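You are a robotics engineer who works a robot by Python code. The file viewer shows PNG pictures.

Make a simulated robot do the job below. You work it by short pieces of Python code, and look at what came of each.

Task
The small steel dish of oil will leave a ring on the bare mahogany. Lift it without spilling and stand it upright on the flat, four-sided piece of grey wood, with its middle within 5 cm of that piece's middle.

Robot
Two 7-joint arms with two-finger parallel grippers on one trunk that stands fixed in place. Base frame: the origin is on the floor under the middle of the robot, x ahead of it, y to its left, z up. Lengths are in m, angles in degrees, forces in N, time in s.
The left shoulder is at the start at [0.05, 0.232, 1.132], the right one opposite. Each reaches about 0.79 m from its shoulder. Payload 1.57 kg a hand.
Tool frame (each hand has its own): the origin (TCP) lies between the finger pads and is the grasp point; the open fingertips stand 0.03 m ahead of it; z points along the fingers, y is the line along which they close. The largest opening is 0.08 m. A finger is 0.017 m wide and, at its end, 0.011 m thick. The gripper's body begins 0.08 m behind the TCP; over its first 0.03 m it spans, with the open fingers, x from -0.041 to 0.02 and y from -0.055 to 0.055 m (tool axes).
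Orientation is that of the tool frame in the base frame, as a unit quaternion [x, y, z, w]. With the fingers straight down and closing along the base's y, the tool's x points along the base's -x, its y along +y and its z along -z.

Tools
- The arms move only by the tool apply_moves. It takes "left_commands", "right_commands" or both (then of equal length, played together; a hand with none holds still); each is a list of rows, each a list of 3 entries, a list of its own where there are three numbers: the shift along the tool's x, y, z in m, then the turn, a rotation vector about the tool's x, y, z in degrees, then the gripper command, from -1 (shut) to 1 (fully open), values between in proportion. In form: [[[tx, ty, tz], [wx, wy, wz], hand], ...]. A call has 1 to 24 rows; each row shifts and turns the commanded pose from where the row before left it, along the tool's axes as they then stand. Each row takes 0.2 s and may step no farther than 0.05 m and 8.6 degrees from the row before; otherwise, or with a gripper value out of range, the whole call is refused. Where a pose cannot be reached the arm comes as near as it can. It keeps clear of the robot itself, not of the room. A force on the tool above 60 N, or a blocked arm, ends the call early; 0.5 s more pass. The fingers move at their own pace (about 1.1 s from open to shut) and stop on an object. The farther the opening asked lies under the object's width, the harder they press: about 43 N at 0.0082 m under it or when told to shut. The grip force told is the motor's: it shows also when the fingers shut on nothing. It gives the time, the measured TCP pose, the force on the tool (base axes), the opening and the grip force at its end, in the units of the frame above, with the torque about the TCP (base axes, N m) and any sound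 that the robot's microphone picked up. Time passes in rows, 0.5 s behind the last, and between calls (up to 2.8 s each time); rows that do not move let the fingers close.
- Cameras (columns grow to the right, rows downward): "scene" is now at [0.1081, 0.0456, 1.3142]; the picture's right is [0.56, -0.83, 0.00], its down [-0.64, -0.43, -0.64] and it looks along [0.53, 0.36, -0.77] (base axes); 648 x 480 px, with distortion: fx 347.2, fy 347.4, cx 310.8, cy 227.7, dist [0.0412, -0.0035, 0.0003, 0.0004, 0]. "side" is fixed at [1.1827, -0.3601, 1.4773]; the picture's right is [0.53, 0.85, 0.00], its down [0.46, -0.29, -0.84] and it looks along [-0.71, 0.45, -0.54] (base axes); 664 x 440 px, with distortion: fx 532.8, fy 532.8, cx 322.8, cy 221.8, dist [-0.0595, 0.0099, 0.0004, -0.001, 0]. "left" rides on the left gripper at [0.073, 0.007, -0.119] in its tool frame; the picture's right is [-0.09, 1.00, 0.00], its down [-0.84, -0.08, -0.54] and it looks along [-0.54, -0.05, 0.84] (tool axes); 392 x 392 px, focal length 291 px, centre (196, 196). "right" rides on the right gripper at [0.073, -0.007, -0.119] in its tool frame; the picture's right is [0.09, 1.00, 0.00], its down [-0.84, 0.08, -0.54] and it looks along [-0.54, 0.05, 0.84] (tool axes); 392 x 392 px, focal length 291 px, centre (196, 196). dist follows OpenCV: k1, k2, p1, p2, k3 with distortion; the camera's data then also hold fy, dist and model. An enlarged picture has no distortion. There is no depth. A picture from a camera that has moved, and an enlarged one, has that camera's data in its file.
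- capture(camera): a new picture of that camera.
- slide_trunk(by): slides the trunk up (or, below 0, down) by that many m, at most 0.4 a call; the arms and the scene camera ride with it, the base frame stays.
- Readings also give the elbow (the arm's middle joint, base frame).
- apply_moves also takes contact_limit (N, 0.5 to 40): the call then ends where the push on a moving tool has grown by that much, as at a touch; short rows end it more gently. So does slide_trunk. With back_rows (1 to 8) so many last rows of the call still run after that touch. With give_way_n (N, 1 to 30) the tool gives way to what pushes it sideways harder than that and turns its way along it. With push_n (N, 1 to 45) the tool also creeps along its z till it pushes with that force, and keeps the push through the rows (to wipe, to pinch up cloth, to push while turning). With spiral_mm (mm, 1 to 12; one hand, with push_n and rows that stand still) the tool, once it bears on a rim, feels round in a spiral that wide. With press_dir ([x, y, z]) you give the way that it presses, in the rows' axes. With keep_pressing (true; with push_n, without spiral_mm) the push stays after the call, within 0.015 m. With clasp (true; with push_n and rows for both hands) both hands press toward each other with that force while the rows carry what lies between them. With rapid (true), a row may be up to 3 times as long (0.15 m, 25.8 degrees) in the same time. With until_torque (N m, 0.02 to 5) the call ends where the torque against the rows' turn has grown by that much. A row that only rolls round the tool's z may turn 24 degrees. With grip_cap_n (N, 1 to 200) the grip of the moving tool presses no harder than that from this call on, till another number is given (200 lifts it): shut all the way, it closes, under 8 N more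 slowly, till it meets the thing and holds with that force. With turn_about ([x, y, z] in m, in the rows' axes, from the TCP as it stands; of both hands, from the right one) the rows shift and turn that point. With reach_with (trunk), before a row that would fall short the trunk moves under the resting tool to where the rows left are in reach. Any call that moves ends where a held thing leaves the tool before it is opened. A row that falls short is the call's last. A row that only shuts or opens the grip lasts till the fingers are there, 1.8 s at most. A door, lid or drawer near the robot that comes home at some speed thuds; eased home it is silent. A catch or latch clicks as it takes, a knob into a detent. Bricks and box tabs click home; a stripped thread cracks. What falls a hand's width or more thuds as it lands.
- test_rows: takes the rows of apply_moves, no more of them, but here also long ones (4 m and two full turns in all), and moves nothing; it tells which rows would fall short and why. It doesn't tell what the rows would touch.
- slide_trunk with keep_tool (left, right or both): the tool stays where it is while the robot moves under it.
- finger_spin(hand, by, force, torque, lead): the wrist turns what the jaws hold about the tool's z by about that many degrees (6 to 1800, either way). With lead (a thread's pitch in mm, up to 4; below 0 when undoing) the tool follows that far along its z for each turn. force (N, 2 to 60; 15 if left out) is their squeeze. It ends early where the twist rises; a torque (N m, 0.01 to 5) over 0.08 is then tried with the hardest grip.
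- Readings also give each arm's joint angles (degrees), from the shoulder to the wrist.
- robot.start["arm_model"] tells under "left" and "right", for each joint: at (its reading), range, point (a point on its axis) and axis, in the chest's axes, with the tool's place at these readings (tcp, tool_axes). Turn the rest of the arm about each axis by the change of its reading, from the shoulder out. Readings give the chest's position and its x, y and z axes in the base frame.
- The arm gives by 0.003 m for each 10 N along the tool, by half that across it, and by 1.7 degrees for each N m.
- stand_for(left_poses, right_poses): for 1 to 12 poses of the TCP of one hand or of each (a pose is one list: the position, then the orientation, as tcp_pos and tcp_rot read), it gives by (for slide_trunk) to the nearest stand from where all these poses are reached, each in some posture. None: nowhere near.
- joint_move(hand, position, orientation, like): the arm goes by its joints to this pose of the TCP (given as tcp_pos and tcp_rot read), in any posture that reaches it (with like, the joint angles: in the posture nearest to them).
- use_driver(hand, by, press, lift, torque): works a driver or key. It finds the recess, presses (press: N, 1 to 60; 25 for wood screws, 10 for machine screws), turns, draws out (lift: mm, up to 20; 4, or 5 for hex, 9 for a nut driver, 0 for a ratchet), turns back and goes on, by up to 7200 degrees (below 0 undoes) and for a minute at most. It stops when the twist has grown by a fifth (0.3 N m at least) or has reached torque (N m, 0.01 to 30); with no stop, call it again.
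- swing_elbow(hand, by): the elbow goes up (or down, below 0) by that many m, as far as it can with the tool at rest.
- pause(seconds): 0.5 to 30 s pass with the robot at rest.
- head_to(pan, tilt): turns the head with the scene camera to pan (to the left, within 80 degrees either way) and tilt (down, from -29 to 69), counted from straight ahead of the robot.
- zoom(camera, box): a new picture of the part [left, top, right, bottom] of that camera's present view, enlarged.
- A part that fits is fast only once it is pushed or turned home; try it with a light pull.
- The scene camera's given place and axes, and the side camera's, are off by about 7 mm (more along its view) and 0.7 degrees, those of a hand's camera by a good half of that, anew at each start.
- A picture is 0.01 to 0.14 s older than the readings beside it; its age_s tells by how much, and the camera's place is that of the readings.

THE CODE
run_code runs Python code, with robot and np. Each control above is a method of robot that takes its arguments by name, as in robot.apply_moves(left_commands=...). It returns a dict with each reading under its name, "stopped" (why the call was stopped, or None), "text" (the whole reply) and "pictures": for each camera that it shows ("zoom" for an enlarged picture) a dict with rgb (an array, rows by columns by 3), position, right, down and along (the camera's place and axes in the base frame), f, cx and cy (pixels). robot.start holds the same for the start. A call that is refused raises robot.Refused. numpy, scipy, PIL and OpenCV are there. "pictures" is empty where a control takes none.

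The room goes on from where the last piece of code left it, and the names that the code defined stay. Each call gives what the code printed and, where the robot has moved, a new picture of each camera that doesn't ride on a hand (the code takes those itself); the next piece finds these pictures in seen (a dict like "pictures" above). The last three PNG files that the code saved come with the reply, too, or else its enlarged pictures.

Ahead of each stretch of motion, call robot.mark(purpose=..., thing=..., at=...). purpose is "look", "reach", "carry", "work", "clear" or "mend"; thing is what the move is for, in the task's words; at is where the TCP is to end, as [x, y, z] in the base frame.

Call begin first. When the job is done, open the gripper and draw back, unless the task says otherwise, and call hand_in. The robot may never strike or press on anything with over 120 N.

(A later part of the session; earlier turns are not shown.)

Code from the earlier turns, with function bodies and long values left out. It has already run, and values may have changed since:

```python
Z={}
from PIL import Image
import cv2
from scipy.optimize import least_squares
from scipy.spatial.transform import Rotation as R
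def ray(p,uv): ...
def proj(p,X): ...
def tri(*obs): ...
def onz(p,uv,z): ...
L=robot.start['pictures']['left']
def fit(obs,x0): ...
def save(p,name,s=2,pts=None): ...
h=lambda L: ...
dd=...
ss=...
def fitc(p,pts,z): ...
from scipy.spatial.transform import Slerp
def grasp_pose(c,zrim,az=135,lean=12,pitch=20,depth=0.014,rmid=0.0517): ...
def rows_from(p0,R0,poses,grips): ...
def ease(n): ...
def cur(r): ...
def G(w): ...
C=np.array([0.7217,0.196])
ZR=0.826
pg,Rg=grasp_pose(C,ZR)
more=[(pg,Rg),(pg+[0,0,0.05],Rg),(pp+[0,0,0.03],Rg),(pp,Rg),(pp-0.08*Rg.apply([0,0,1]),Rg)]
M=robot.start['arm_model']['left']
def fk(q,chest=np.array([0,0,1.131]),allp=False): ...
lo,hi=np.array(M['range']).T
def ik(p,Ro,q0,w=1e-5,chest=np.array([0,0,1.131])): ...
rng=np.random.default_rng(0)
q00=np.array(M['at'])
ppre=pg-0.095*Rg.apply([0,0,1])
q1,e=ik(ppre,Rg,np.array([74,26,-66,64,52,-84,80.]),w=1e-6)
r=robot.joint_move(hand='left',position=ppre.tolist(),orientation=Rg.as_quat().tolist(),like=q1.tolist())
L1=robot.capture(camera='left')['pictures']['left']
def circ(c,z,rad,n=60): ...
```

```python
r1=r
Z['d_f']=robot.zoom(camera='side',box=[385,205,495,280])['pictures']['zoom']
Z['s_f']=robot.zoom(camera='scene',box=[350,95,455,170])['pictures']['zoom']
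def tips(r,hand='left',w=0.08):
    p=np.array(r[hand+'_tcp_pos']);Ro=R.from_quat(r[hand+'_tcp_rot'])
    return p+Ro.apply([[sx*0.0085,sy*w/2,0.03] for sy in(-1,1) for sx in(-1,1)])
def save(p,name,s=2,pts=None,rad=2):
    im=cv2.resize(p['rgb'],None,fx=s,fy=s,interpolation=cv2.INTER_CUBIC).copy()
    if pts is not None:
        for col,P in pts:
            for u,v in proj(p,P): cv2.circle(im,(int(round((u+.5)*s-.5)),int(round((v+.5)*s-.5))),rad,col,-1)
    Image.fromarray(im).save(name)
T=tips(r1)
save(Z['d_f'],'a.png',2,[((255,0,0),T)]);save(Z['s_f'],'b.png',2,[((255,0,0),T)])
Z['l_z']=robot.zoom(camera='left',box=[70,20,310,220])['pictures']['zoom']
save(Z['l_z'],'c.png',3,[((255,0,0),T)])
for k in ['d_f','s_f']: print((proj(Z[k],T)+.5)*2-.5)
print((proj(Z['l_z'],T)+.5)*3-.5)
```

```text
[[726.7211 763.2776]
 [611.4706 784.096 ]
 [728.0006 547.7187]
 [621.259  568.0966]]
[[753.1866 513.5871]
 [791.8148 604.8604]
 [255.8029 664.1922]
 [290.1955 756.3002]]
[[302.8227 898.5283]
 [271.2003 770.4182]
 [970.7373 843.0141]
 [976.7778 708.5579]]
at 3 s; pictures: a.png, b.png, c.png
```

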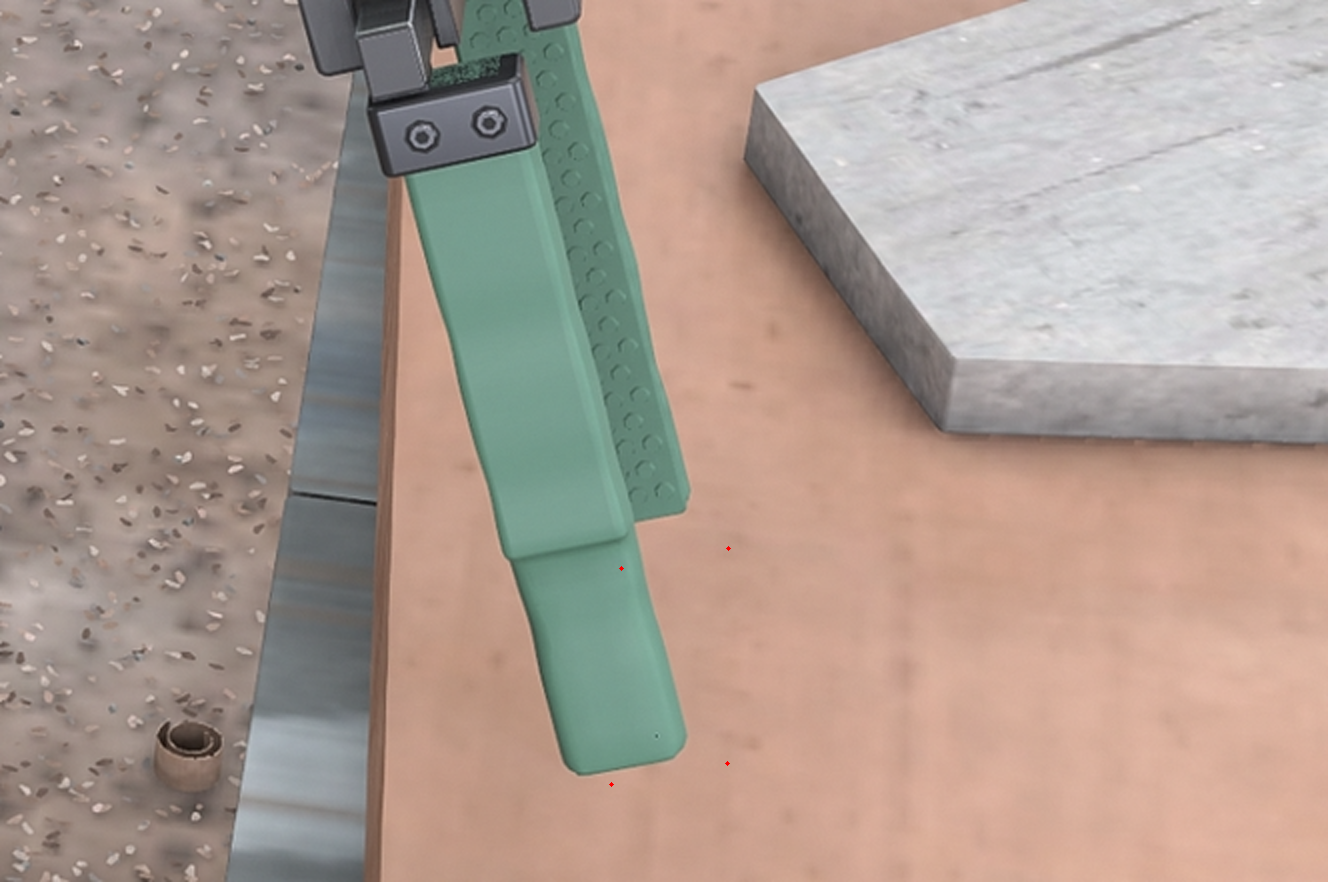

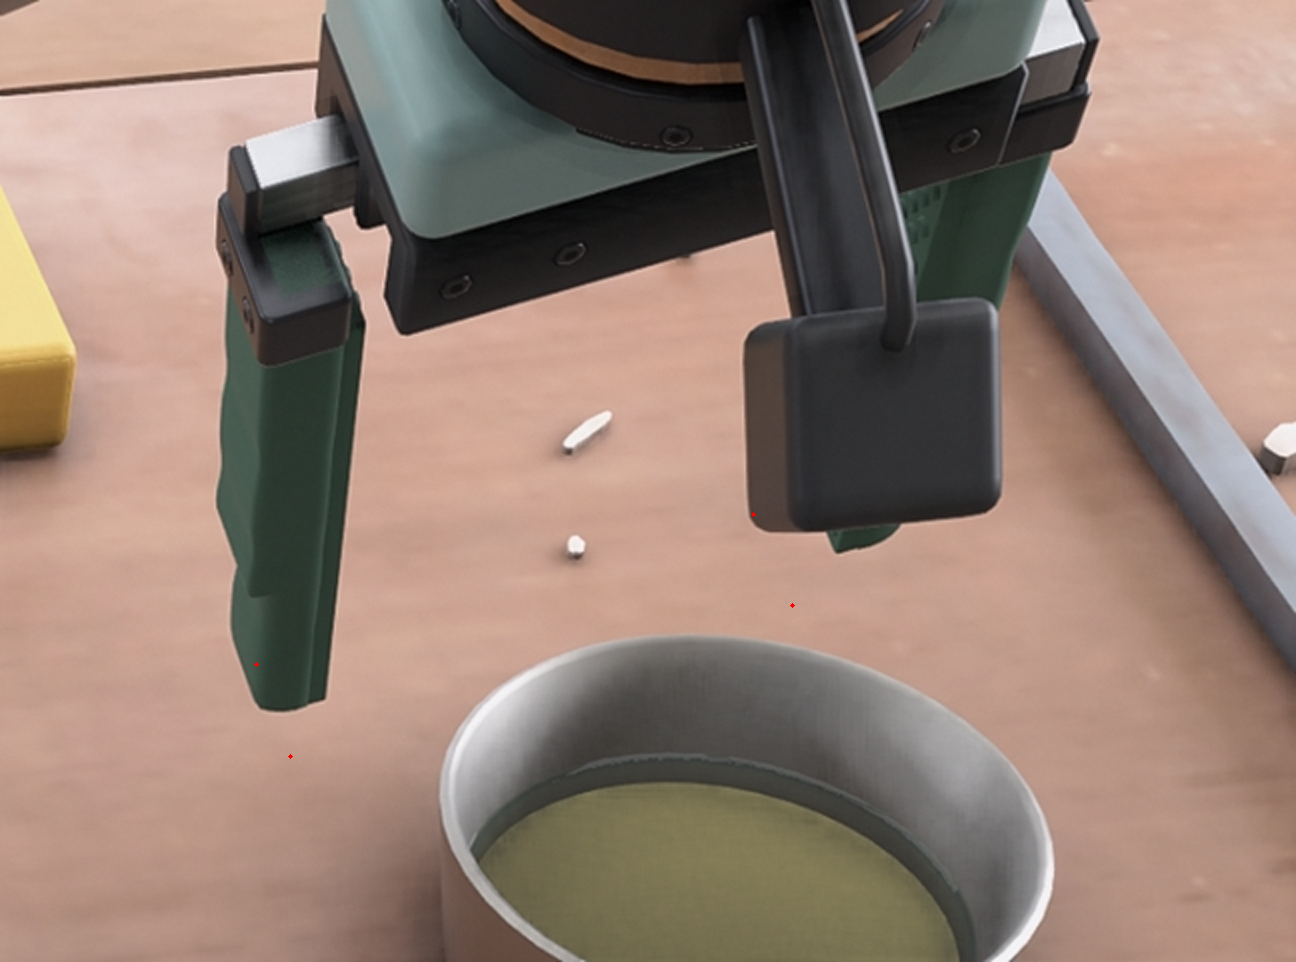

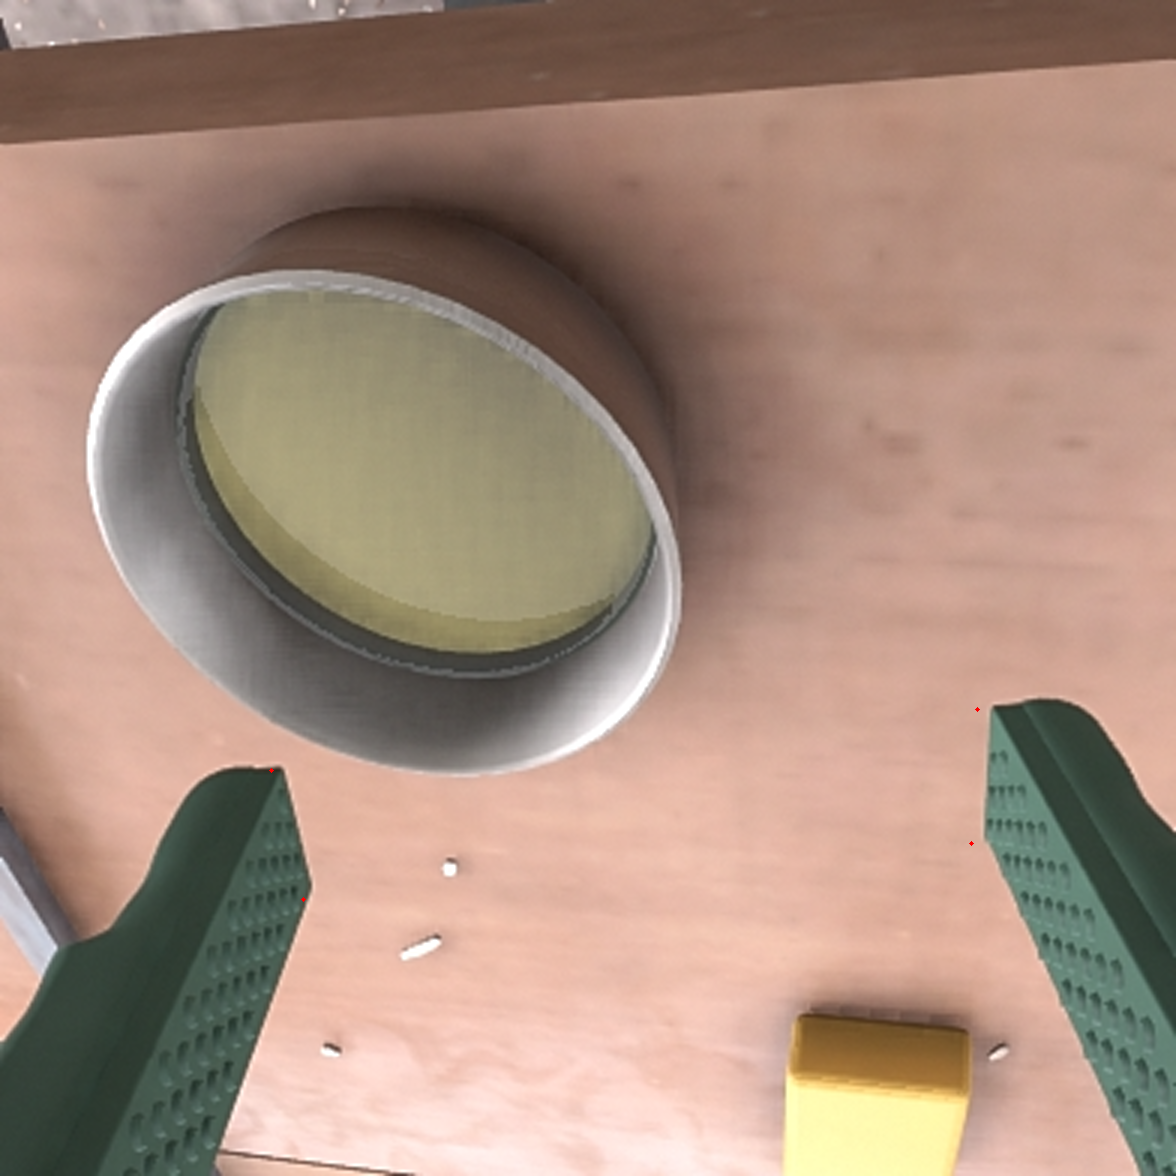

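```python
Z['d_c']=robot.zoom(camera='side',box=[490,335,630,438])['pictures']['zoom']
save(Z['d_c'],'a.png',2)
```

```text
at 3 s; pictures: a.png
```

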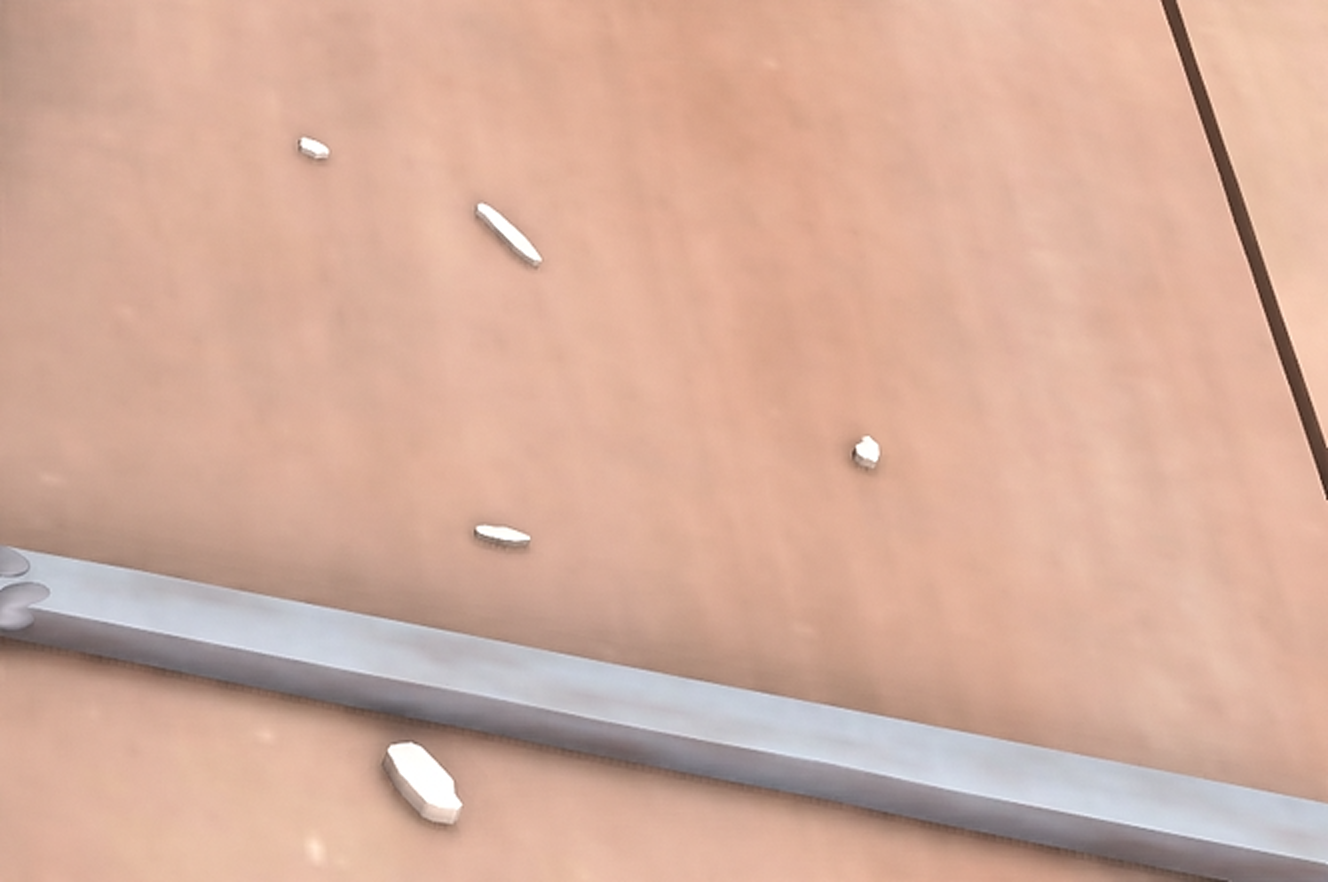

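```python
def sc(uv,s): return ((uv[0]+.5)/s-.5,(uv[1]+.5)/s-.5)
def adj(p,d):
    B=np.c_[p['right'],p['down'],p['along']]
    B2=B@R.from_rotvec(d[3:]).as_matrix()
    q=dict(p);q['position']=p['position']+B@d[:3];q['right'],q['down'],q['along']=B2.T;return q
pt,Rt=cur(r1)
known=[(2,Z['l_z'],sc(uv,3),T[i]) for i,uv in enumerate([(311,888),(283,767),(985,838),(993,705)])]
known+=[(0,Z['d_f'],sc((689,510),2),T[2]),(0,Z['d_f'],sc((628,766),2),pt+Rt.apply([0,-0.046,0.03])),
        (1,Z['s_f'],sc((326,701),2),T[3]),(1,Z['s_f'],sc((838,552),2),T[1])]
free=[[(2,Z['l_z'],sc((450,867),3)),(1,Z['s_f'],sc((576,545),2)),(0,Z['d_c'],sc((314,147),2))],
      [(2,Z['l_z'],sc((421,947),3)),(1,Z['s_f'],sc((587,430),2)),(0,Z['d_c'],sc((509,233),2))],
      [(2,Z['l_z'],sc((331,1050),3)),(0,Z['d_c'],sc((867,450),2))],
      [(2,L1,sc((164,517),3)),(1,Z['s_d'],(558,57)),(0,Z['d_c'],sc((423,778),2))],
      [(0,Z['d_w'],(552,323)),(1,Z['s_w'],(451,94))],
      [(0,Z['d_w'],(173,314)),(1,Z['s_w'],(550,316)),(2,L,sc((565,499),2))]]
lrim=[sc(uv,3) for uv in [(87,460),(97,395),(135,332),(200,289),(300,269),(400,281),(500,323),(590,395),(655,480),(683,590),(665,670),(620,727),(550,763),(460,775),(370,764),(280,727),(190,665),(120,570)]]
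rims=[(0,Z['d_d2'],dd['rim']),(1,Z['s_d2'],ss['rim']),(2,Z['l_z'],lrim)]
def miss(p,uv,X):
    o,d=ray(p,uv);v=X-o;return v-d*(v@d)
def res(x):
    D=x[:18].reshape(3,6);c=x[18:22];F=x[22:].reshape(-1,3);out=[]
    for i,k in enumerate([1,1,0.6]): out+=list(D[i,:3]/(k*np.array([0.004,0.004,0.007])))+list(D[i,3:]/(k*np.radians(0.5)))
    for i,p,uv,X in known: out+=list(miss(adj(p,D[i]),uv,X)/0.0007)
    for obs,X in zip(free,F):
        for i,p,uv in obs: out+=list(miss(adj(p,D[i]),uv,X)/0.0008)
    for i,p,pts in rims:
        pa=adj(p,D[i])
        for uv in pts: out.append((np.hypot(*(onz(pa,uv,c[2])[:2]-c[:2]))-c[3])/0.0008)
    out+=list((F[:3,2]-F[:3,2].mean())/0.001)+[(F[4,2]-F[5,2])/0.001]
    return np.array(out)
x0=np.r_[np.zeros(18),C,ZR,0.053,np.ravel([tri(*[(p,uv) for i,p,uv in o])[0] for o in free])]
s=least_squares(res,x0,x_scale=0.01);x=s.x
D=x[:18].reshape(3,6);print(D[:,:3],np.degrees(D[:,3:]));print('dish',x[18:22]);print(x[22:].reshape(-1,3));print(np.round(s.fun,1))
print('sd',np.sqrt(np.diag(np.linalg.inv(s.jac.T@s.jac)))[18:22])
```

```text
[[ 0.0013 -0.0021  0.0033]
 [-0.0026  0.0065 -0.0049]
 [-0.0015 -0.0004 -0.0006]] [[-0.3765  0.3399  0.2838]
 [-0.3846 -0.2    -0.8641]
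 [-0.3105  0.0022  0.2074]]
dish [0.7215 0.2027 0.8149 0.0535]
[[0.8239 0.2773 0.7813]
 [0.8615 0.2928 0.7811]
 [0.9357 0.3059 0.7813]
 [0.9383 0.1708 0.7838]
 [0.6216 0.5697 0.7962]
 [0.5277 0.437  0.796 ]]
[ 0.3 -0.5  0.5 -0.8  0.7  0.6 -0.6  1.6 -0.7 -0.8 -0.4 -1.7 -0.6 -0.1
 -0.1 -1.   0.   0.7  0.1  1.3  0.7 -0.1  0.2  0.   0.4 -0.4 -0.1  0.5
 -0.6 -0.2  0.1 -0.5 -0.7 -0.7  0.5  1.1  0.5 -1.3 -0.  -0.9  0.1 -1.2
  0.   0.2  0.1 -0.   0.  -0.  -0.  -0.2 -0.2  0.   0.2  0.1  0.1 -0.1
  0.1 -0.1 -0.2 -0.1  0.   0.2  0.2 -0.  -0.2 -0.2  0.1  0.3  0.1 -0.1
 -0.6 -0.4  0.1  0.3  0.2  0.  -0.2 -0.4 -0.   0.2  0.2  0.2  0.2  0.1
 -1.   0.3 -0.6  0.8 -0.5  0.7  0.3  0.2  0.   0.   0.2  0.2 -0.2 -0.1
 -0.  -0.7 -0.4  0.2 -0.   0.1  0.2  0.1  0.2  0.1 -0.5 -0.3 -0.4 -0.
 -0.   0.1  0.2  0.2  0.1 -0.  -0.1 -0.3 -0.6 -0.8 -0.3  0.6  0.5  0.5
  0.5  0.3  0.   0.   0.  -0.1 -0.5 -0.1 -0.  -0.1 -0.  -0.1 -0.1  0.
 -0.1 -0.6 -0.   0.1  0.2  0.5  0.2 -0.   0.7  0.1  0.6 -0.6  0.1 -0.1
  0.1  0.2]
sd [0.0006 0.0005 0.0006 0.0002]
at 3 s; pictures: none, as the robot has not moved
```

```python
C=x[18:20].copy();ZR=x[20]
for i,p,Dd in [(0,Z['d_d2'],dd),(1,Z['s_d2'],ss)]:
    pa=adj(p,D[i])
    for k in ['bot','oil']:
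        f=lambda q:np.hypot(*(np.array([onz(pa,uv,q[0]) for uv in Dd[k]])[:,:2]-C).T)-q[1]
        print(k,least_squares(f,[0.8,0.045]).x)
W=np.array([onz(adj(Z['d_w'],D[0]),uv,0.797) for uv in [(86,195),(466,77),(552,323),(173,314)]]);print(W,W.mean(0))
xx,yy=W[:,0],W[:,1];cr=xx*np.roll(yy,-1)-np.roll(xx,-1)*yy;A=cr.sum()/2
WCc=np.array([((xx+np.roll(xx,-1))*cr).sum(),((yy+np.roll(yy,-1))*cr).sum()])/6/A;print(WCc)
pg,Rg=grasp_pose(C,ZR,depth=0.0145,rmid=0.052)
p0,R0=cur(r1)
ctrl=pg-0.05*Rg.apply([0,0,1])
s=ease(10);sl=Slerp([0,1],R.concatenate([R0,Rg]))
poses=[((1-t)**2*p0+2*t*(1-t)*ctrl+t*t*pg,sl(t)) for t in s]
rows=rows_from(p0,R0,poses,[G(w) for w in [0.065,0.05,0.038,0.028]+[0.024]*6])
tt=robot.test_rows(left_commands=rows);print(tt['text'])
if 'short' not in tt['text'] or 'no row' in tt['text'].lower():
    robot.mark(purpose='reach',thing='small steel dish of oil',at=pg.tolist())
    r2=robot.apply_moves(left_commands=rows);print(pg,r2['text'])
    T=tips(r2,w=r2['left_gripper_width'])
    L2=robot.capture(camera='left')['pictures']['left']
    save(adj(L2,D[2]),'c.png',3,[((255,0,0),circ(C,ZR,0.0535)),((0,0,255),T)])
    z=robot.zoom(camera='side',box=[395,270,505,360])['pictures']['zoom'];save(adj(z,D[0]),'a.png',2,[((0,0,255),T)])
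    z=robot.zoom(camera='scene',box=[360,125,450,192])['pictures']['zoom'];save(adj(z,D[1]),'b.png',2,[((0,0,255),T)])
```

```text
bot [0.7828 0.0479]
oil [0.7927 0.0464]
bot [0.7832 0.0478]
oil [0.7931 0.0462]
[[0.4367 0.4718 0.797 ]
 [0.4578 0.709  0.797 ]
 [0.6221 0.5691 0.797 ]
 [0.5286 0.4355 0.797 ]] [0.5113 0.5463 0.797 ]
[0.512  0.5585]
every row is in reach
[0.6773 0.236  0.828 ] time: 5.6
left_tcp_pos: [0.6789, 0.2365, 0.8294]
left_tcp_rot: [-0.391, 0.898, -0.028, 0.199]
left_wrist_force: [-0.4, 0.0, -0.1]
left_wrist_torque: [0.01, 0.0, 0.0]
left_gripper_width: 0.0246
left_finger_force: 0.0
left_joint angles: [70.1, 15.3, -62.6, 38.9, 47.4, -69.2, 69.2]
left_elbow: [0.3267, 0.2911, 1.041]
right_tcp_pos: [0.493, -0.3451, 1.0153]
right_tcp_rot: [0.001, 1.0, -0.001, 0.0]
right_wrist_force: [-0.4, -0.9, 0.3]
right_wrist_torque: [0.01, 0.01, 0.03]
right_gripper_width: 0.0802
right_finger_force: 0.0
right_joint angles: [87.1, 51.8, -67.0, 80.6, -95.4, 110.1, -152.4]
right_elbow: [0.2483, -0.4501, 1.1302]
left joints allow a turn about the tool's z of: [240.0, -110.0]
trunk travel left (down, up): [-0.3, 0.143]
chest position: [0.0003, 0.0005, 1.1302]
chest axes: [[1.0, 0.0, 0.0], [0.0, 1.0, 0.0], [0.0, 0.0, 1.0]]
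head pan, tilt: [33.8, 50.2]
at 7 s; pictures: scene, side, c.png, a.png, b.png
```

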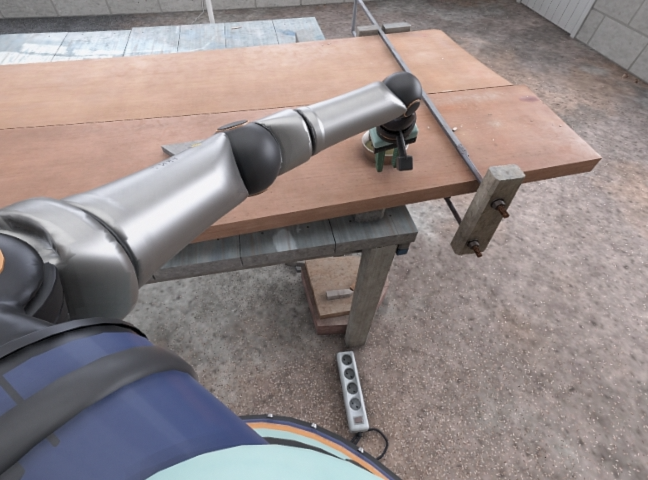

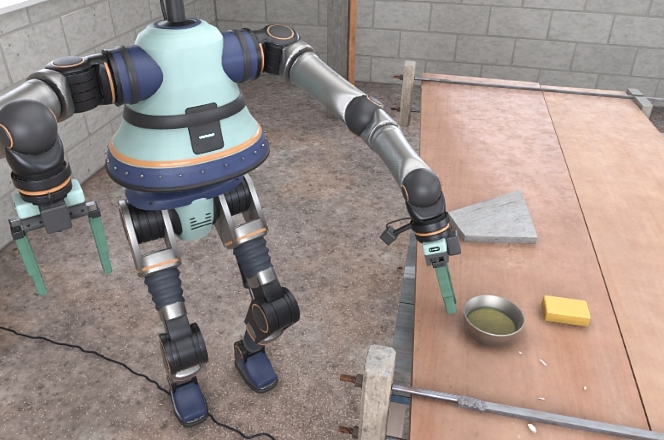

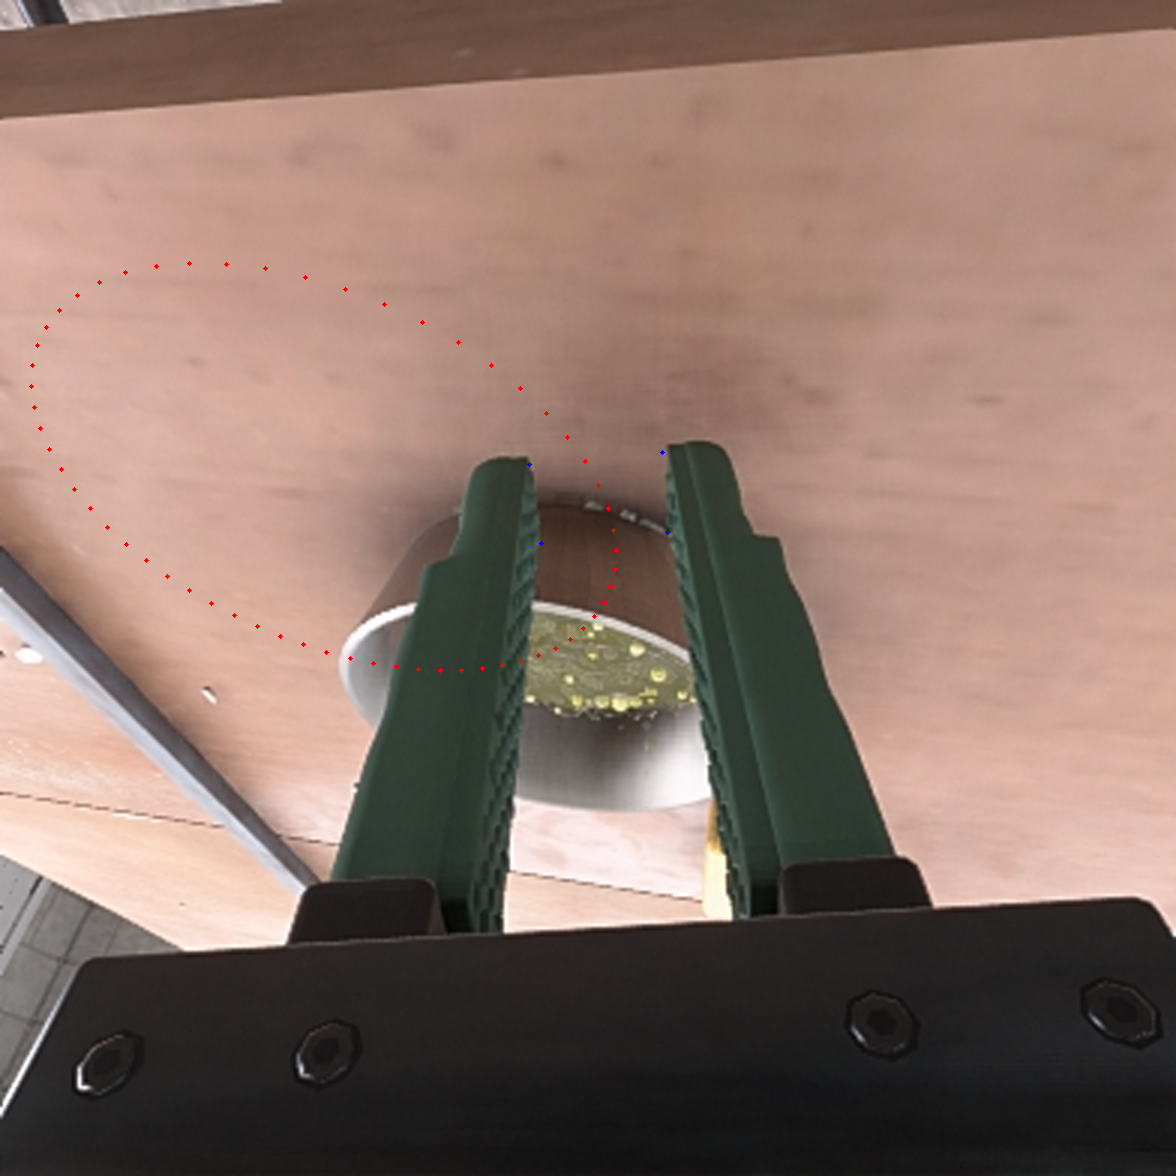

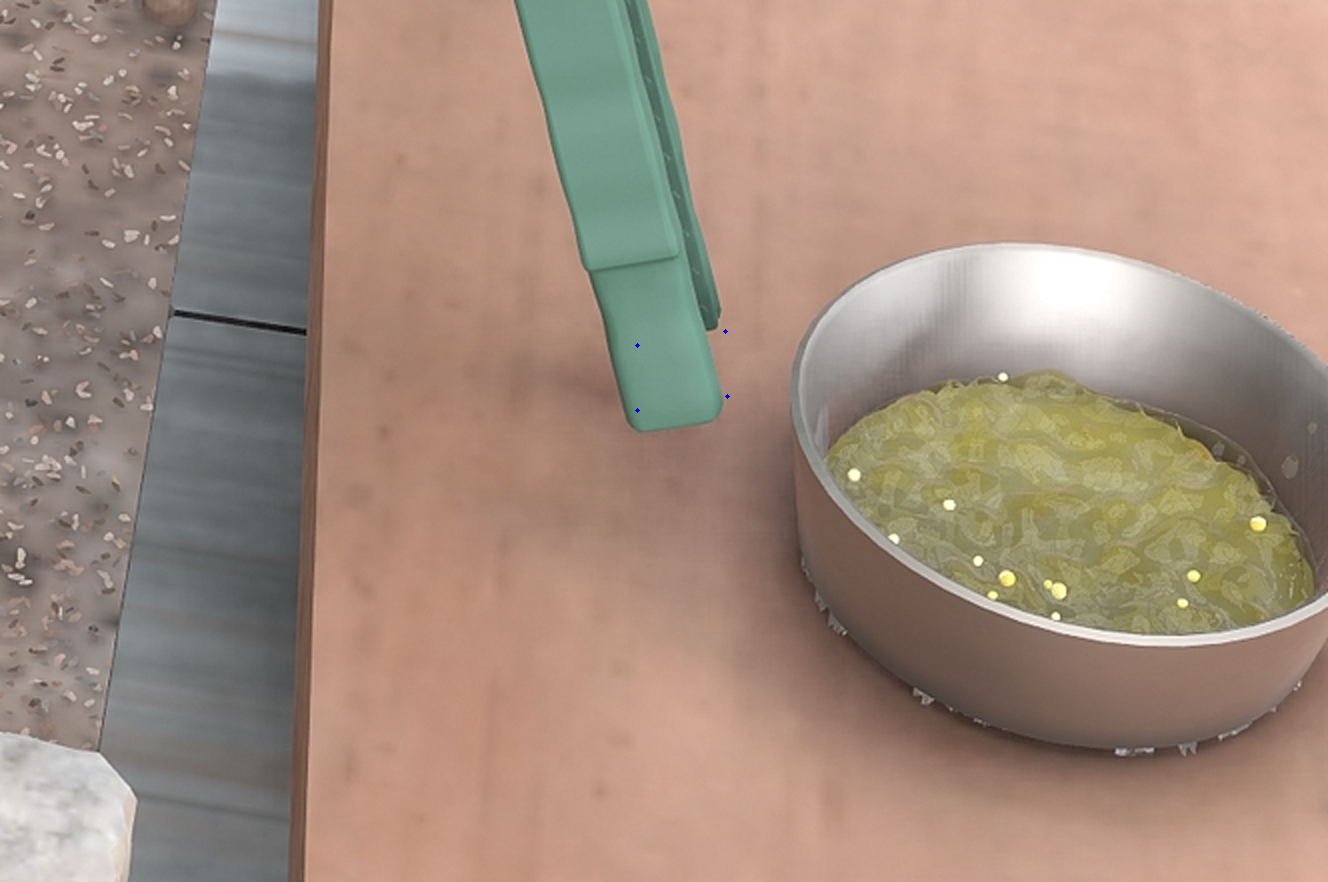

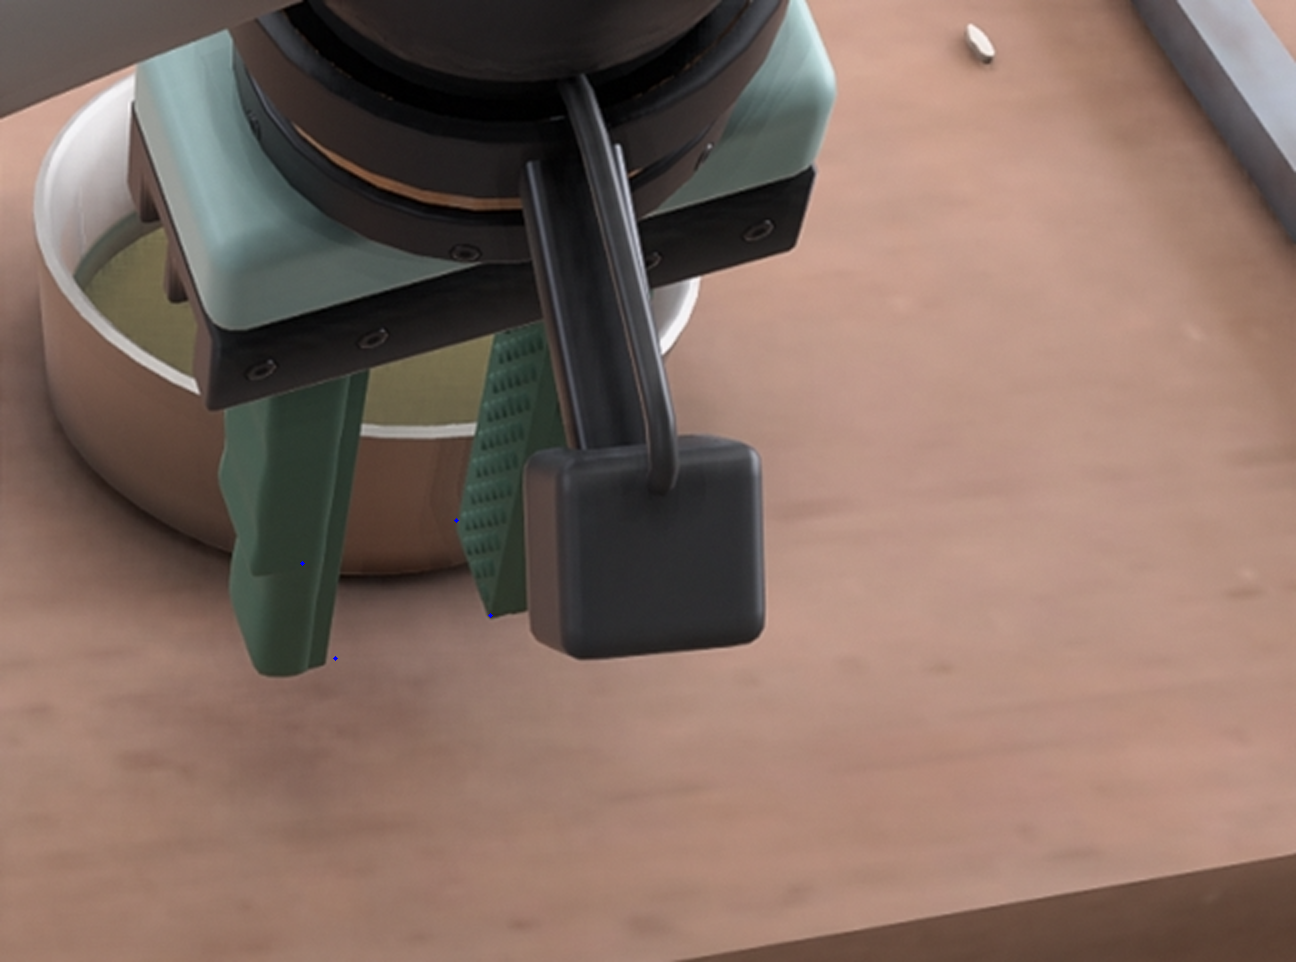

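```python
rp=robot.pause(seconds=1.0);print(rp['text'][:300])
Z['d3']=robot.zoom(camera='side',box=[440,280,545,355])['pictures']['zoom'];save(Z['d3'],'a.png',2)
Z['d4']=robot.zoom(camera='side',box=[400,250,620,400])['pictures']['zoom'];save(Z['d4'],'b.png',2)
L3=robot.capture(camera='left')['pictures']['left'];save(L3,'c.png',3)
```

```text
time: 8.2
left_tcp_pos: [0.6788, 0.2368, 0.8296]
left_tcp_rot: [-0.391, 0.898, -0.028, 0.199]
left_wrist_force: [0.1, 0.3, 0.3]
left_mean force: [-0.18, -0.07, 0.18]
left_wrist_torque: [-0.01, -0.04, 0.0]
left_gripper_width: 0.0246
left_finger_force: 0.0
left_joint angles: [70.0, 15.4, -62.6, 39.1,
at 8 s; pictures: scene, side, a.png, b.png, c.png
```

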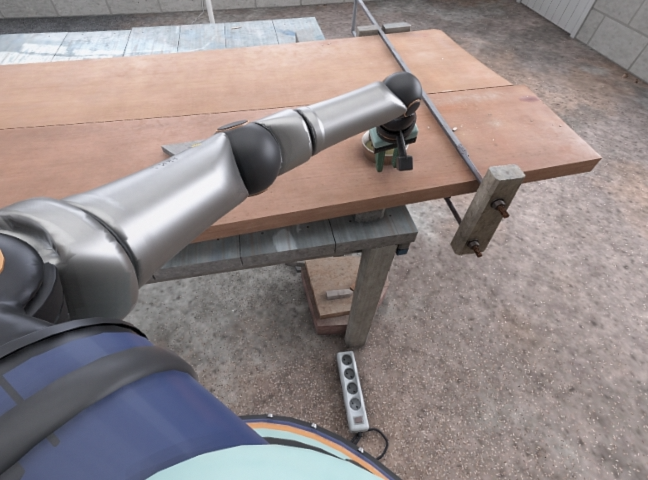

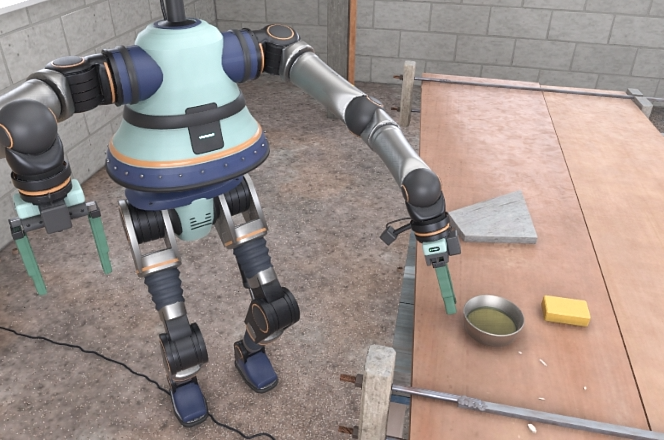

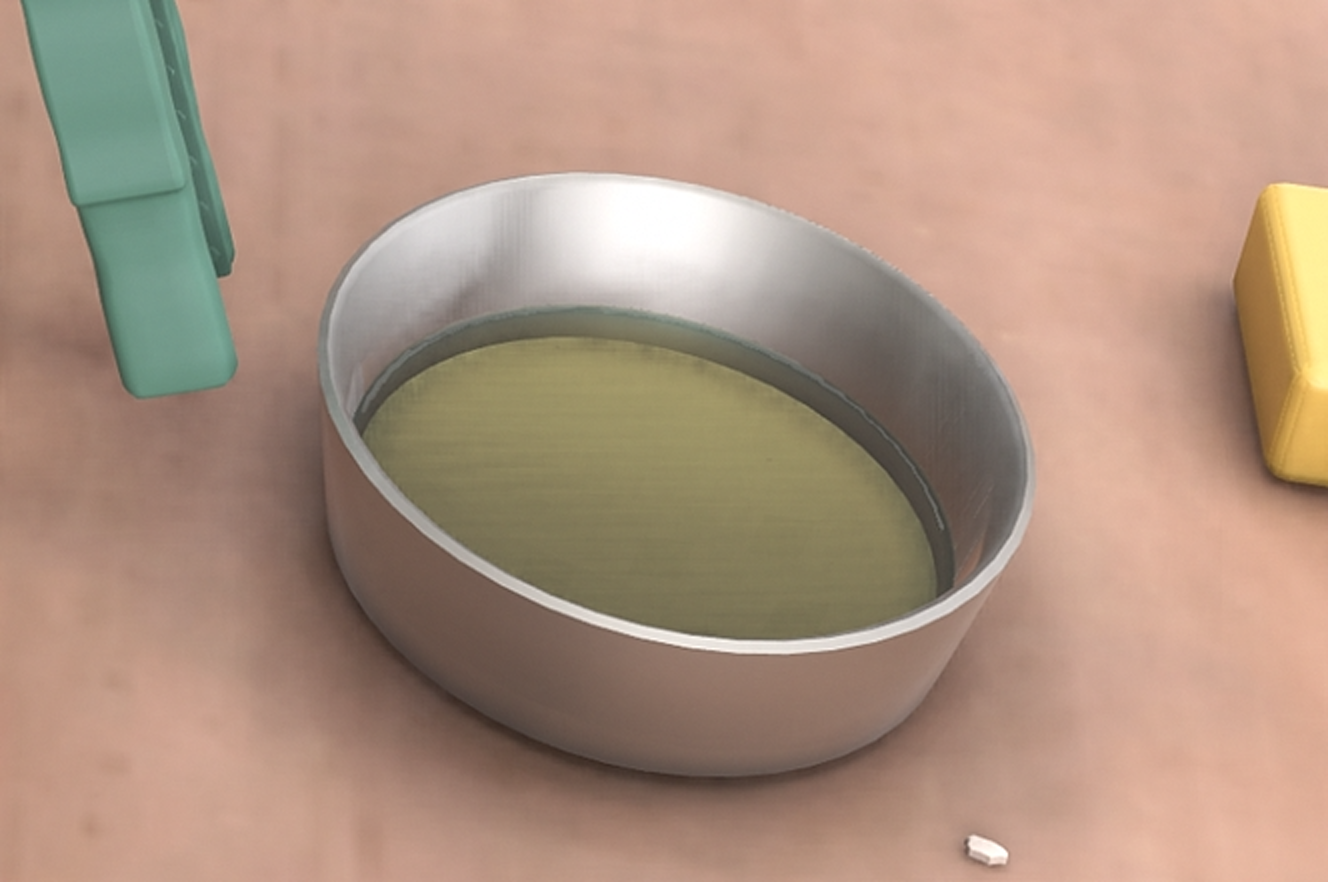

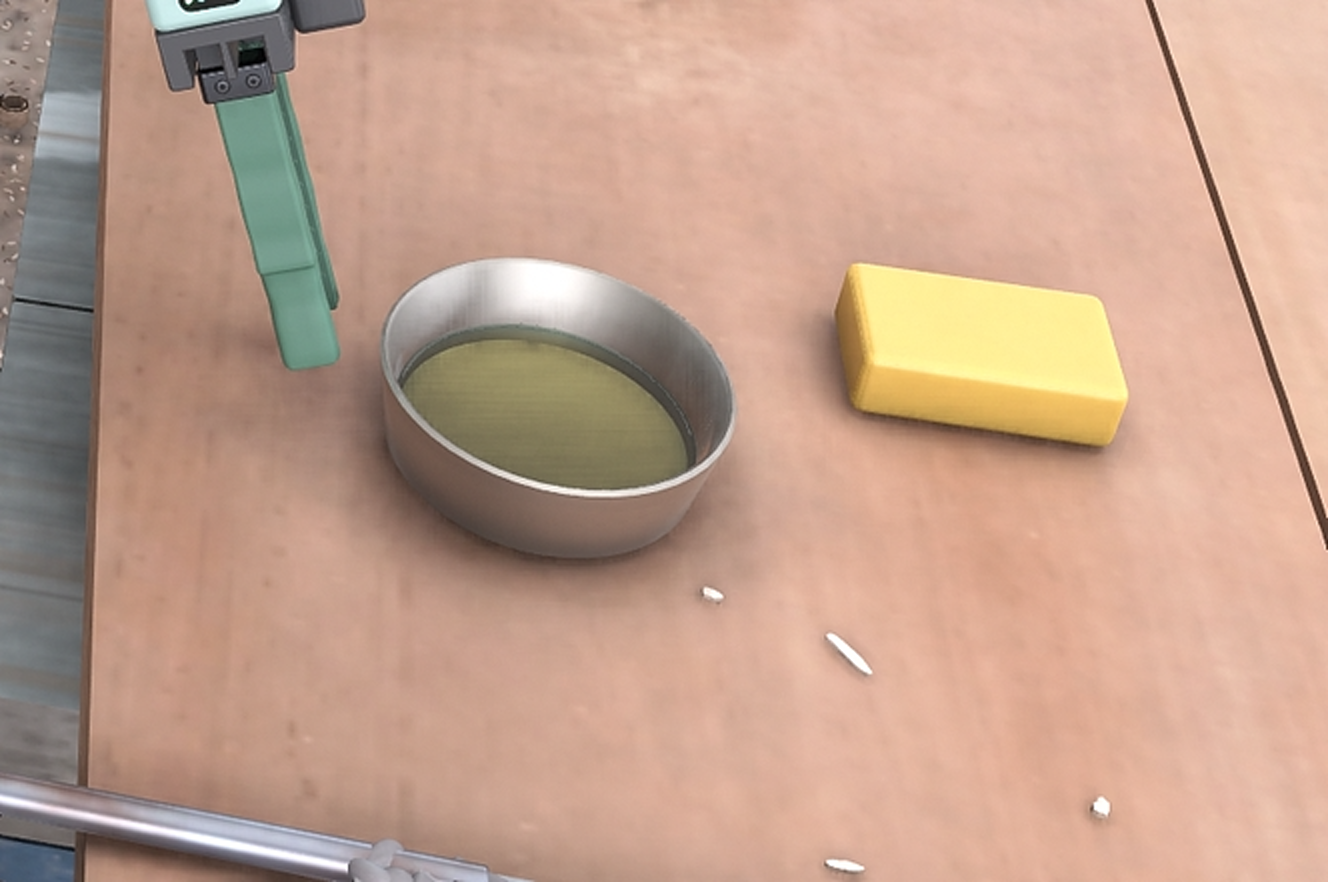

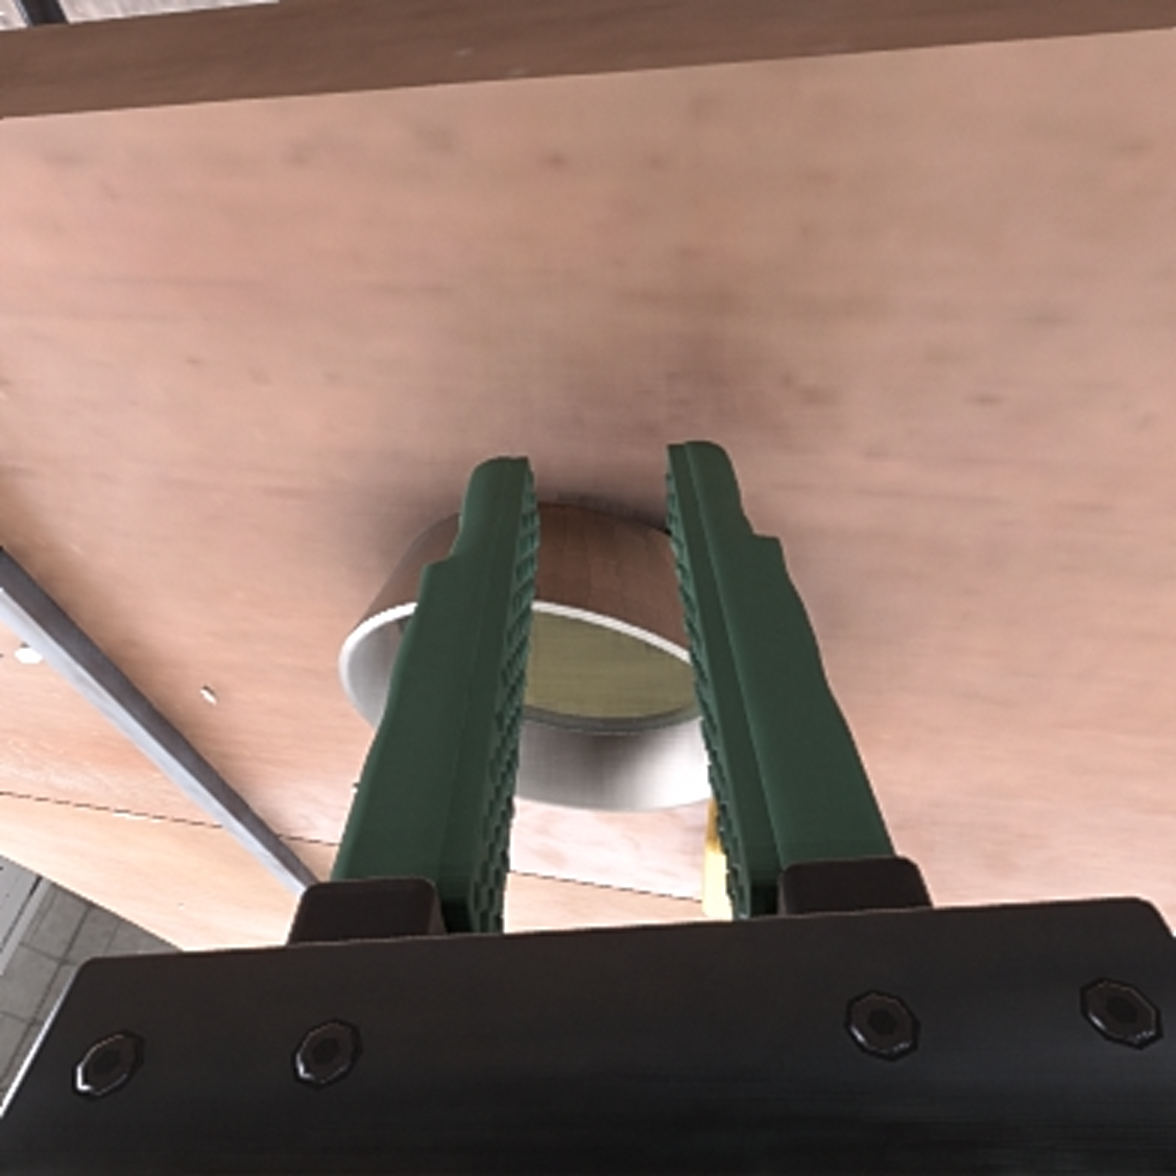

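```python
rim3=h([(318,360),(330,295),(370,243),(430,203),(500,180),(580,172),(680,183),(780,210),(880,259),(960,322),(1015,395),(1036,470),(1026,530),(995,580),(940,620),(860,646),(770,654),(670,644),(560,611),(470,564),(395,503),(340,430)])
oil3=h([(362,408),(400,365),(460,326),(530,308),(580,305),(680,320),(770,351),(850,402),(915,470),(950,540)])
print(fitc(adj(Z['d3'],D[0]),rim3,ZR))
lr=[sc(uv,3) for uv in [(338,665),(345,638),(370,615),(410,602),(540,600),(600,612),(680,647),(360,715),(530,798),(600,808),(690,803)]]
print(fitc(adj(L3,D[2]),lr,ZR))
C2=fitc(adj(Z['d3'],D[0]),rim3,ZR)[0][:2]
pa=adj(Z['d3'],D[0]);print('oil',least_squares(lambda q:np.hypot(*(np.array([onz(pa,uv,q[0]) for uv in oil3])[:,:2]-C2).T)-q[1],[0.8,0.045]).x)
print(C2-C,np.linalg.norm(C2-C))
print('yellow',[onz(adj(Z['d4'],D[0]),sc(uv,2),0.781) for uv in [(836,315),(855,410),(1110,445)]])
qn=np.array(rp['left_joint angles'])
for dz in [0,-0.08]:
  ch=np.array([0,0,1.131+dz])
  for az in [110,120,135,150]:
    for pitch in [20,25,30,35]:
        p,Ro=grasp_pose(C2,ZR,az=az,pitch=pitch,depth=0.014,rmid=0.052)
        q,e=ik(p,Ro,qn,w=1e-6,chest=ch)
        print(dz,az,pitch,np.round(q),round(e,4),round(np.linalg.norm(p-0.21*Ro.apply([0,0,1])-ch-[0.05,0.232,0]),3))
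```

```text
(array([0.7534, 0.2791, 0.0535]), np.float64(0.0004666639690941582))
(array([0.7505, 0.2762, 0.0524]), np.float64(0.0005699213870743597))
oil [0.7932 0.0453]
[0.0319 0.0765] 0.08284783683377357
yellow [array([0.7627, 0.4117, 0.781 ]), array([0.7957, 0.3794, 0.781 ]), array([0.8498, 0.4348, 0.781 ])]
0 110 20 [ 76.  13. -53.   8.  63. -54.  13.] 0.0264 0.616
0 110 25 [ 75.  12. -44.   8.  52. -51.  13.] 0.0144 0.599
0 110 30 [ 74.  12. -43.   8.  50. -48.  15.] 0.003 0.585
0 110 35 [ 69.  21. -59.  29.  55. -47.  31.] 0.0 0.571
0 120 20 [ 76.  12. -53.   8.  57. -55.  26.] 0.0172 0.603
0 120 25 [ 76.  11. -49.   8.  50. -52.  28.] 0.006 0.589
0 120 30 [ 71.  17. -60.  24.  52. -52.  41.] 0.0 0.575
0 120 35 [ 68.  22. -64.  36.  46. -51.  52.] 0.0 0.564
0 135 20 [ 77.   9. -59.   8.  54. -57.  47.] 0.0088 0.592
0 135 25 [ 76.   8. -54.   8.  44. -55.  51.] 0.0001 0.581
0 135 30 [ 71.  16. -65.  29.  43. -58.  66.] 0.0 0.571
0 135 35 [ 69.  18. -67.  36.  37. -58.  74.] 0.0 0.563
0 150 20 [ 77.   6. -61.   8.  47. -60.  67.] 0.0078 0.591
0 150 25 [ 76.   4. -56.   8.  36. -59.  72.] 0.0028 0.585
0 150 30 [ 74.   6. -68.  16.  39. -61.  81.] 0.0 0.58
0 150 35 [ 73.   8. -71.  22.  34. -63.  88.] 0.0 0.576
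-0.08 110 20 [ 84.  13. -47.   8.  55. -64.  13.] 0.0188 0.607
-0.08 110 25 [ 83.  13. -46.   8.  53. -61.  14.] 0.006 0.589
-0.08 110 30 [ 78.  21. -56.  27.  57. -60.  26.] 0.0 0.573
-0.08 110 35 [ 74.  26. -59.  40.  54. -58.  36.] 0.0 0.558
-0.08 120 20 [ 84.  11. -39.   8.  42. -65.  25.] 0.0097 0.594
-0.08 120 25 [ 81.  16. -57.  19.  55. -64.  34.] 0.0 0.578
-0.08 120 30 [ 76.  23. -60.  36.  51. -64.  45.] 0.0 0.563
-0.08 120 35 [ 74.  26. -63.  46.  47. -62.  53.] 0.0 0.55
-0.08 135 20 [ 84.   8. -39.   8.  35. -67.  45.] 0.0016 0.583
-0.08 135 25 [ 79.  17. -61.  30.  49. -69.  59.] 0.0 0.57
-0.08 135 30 [ 77.  21. -63.  39.  44. -69.  67.] 0.0 0.559
-0.08 135 35 [ 75.  22. -65.  46.  38. -69.  73.] 0.0 0.549
-0.08 150 20 [ 84.   5. -44.   8.  32. -70.  65.] 0.0007 0.582
-0.08 150 25 [ 81.  12. -64.  26.  44. -73.  76.] 0.0 0.574
-0.08 150 30 [ 79.  14. -66.  33.  39. -74.  82.] 0.0 0.567
-0.08 150 35 [ 77.  14. -68.  37.  34. -75.  88.] 0.0 0.563
at 8 s; pictures: none, as the robot has not moved
```

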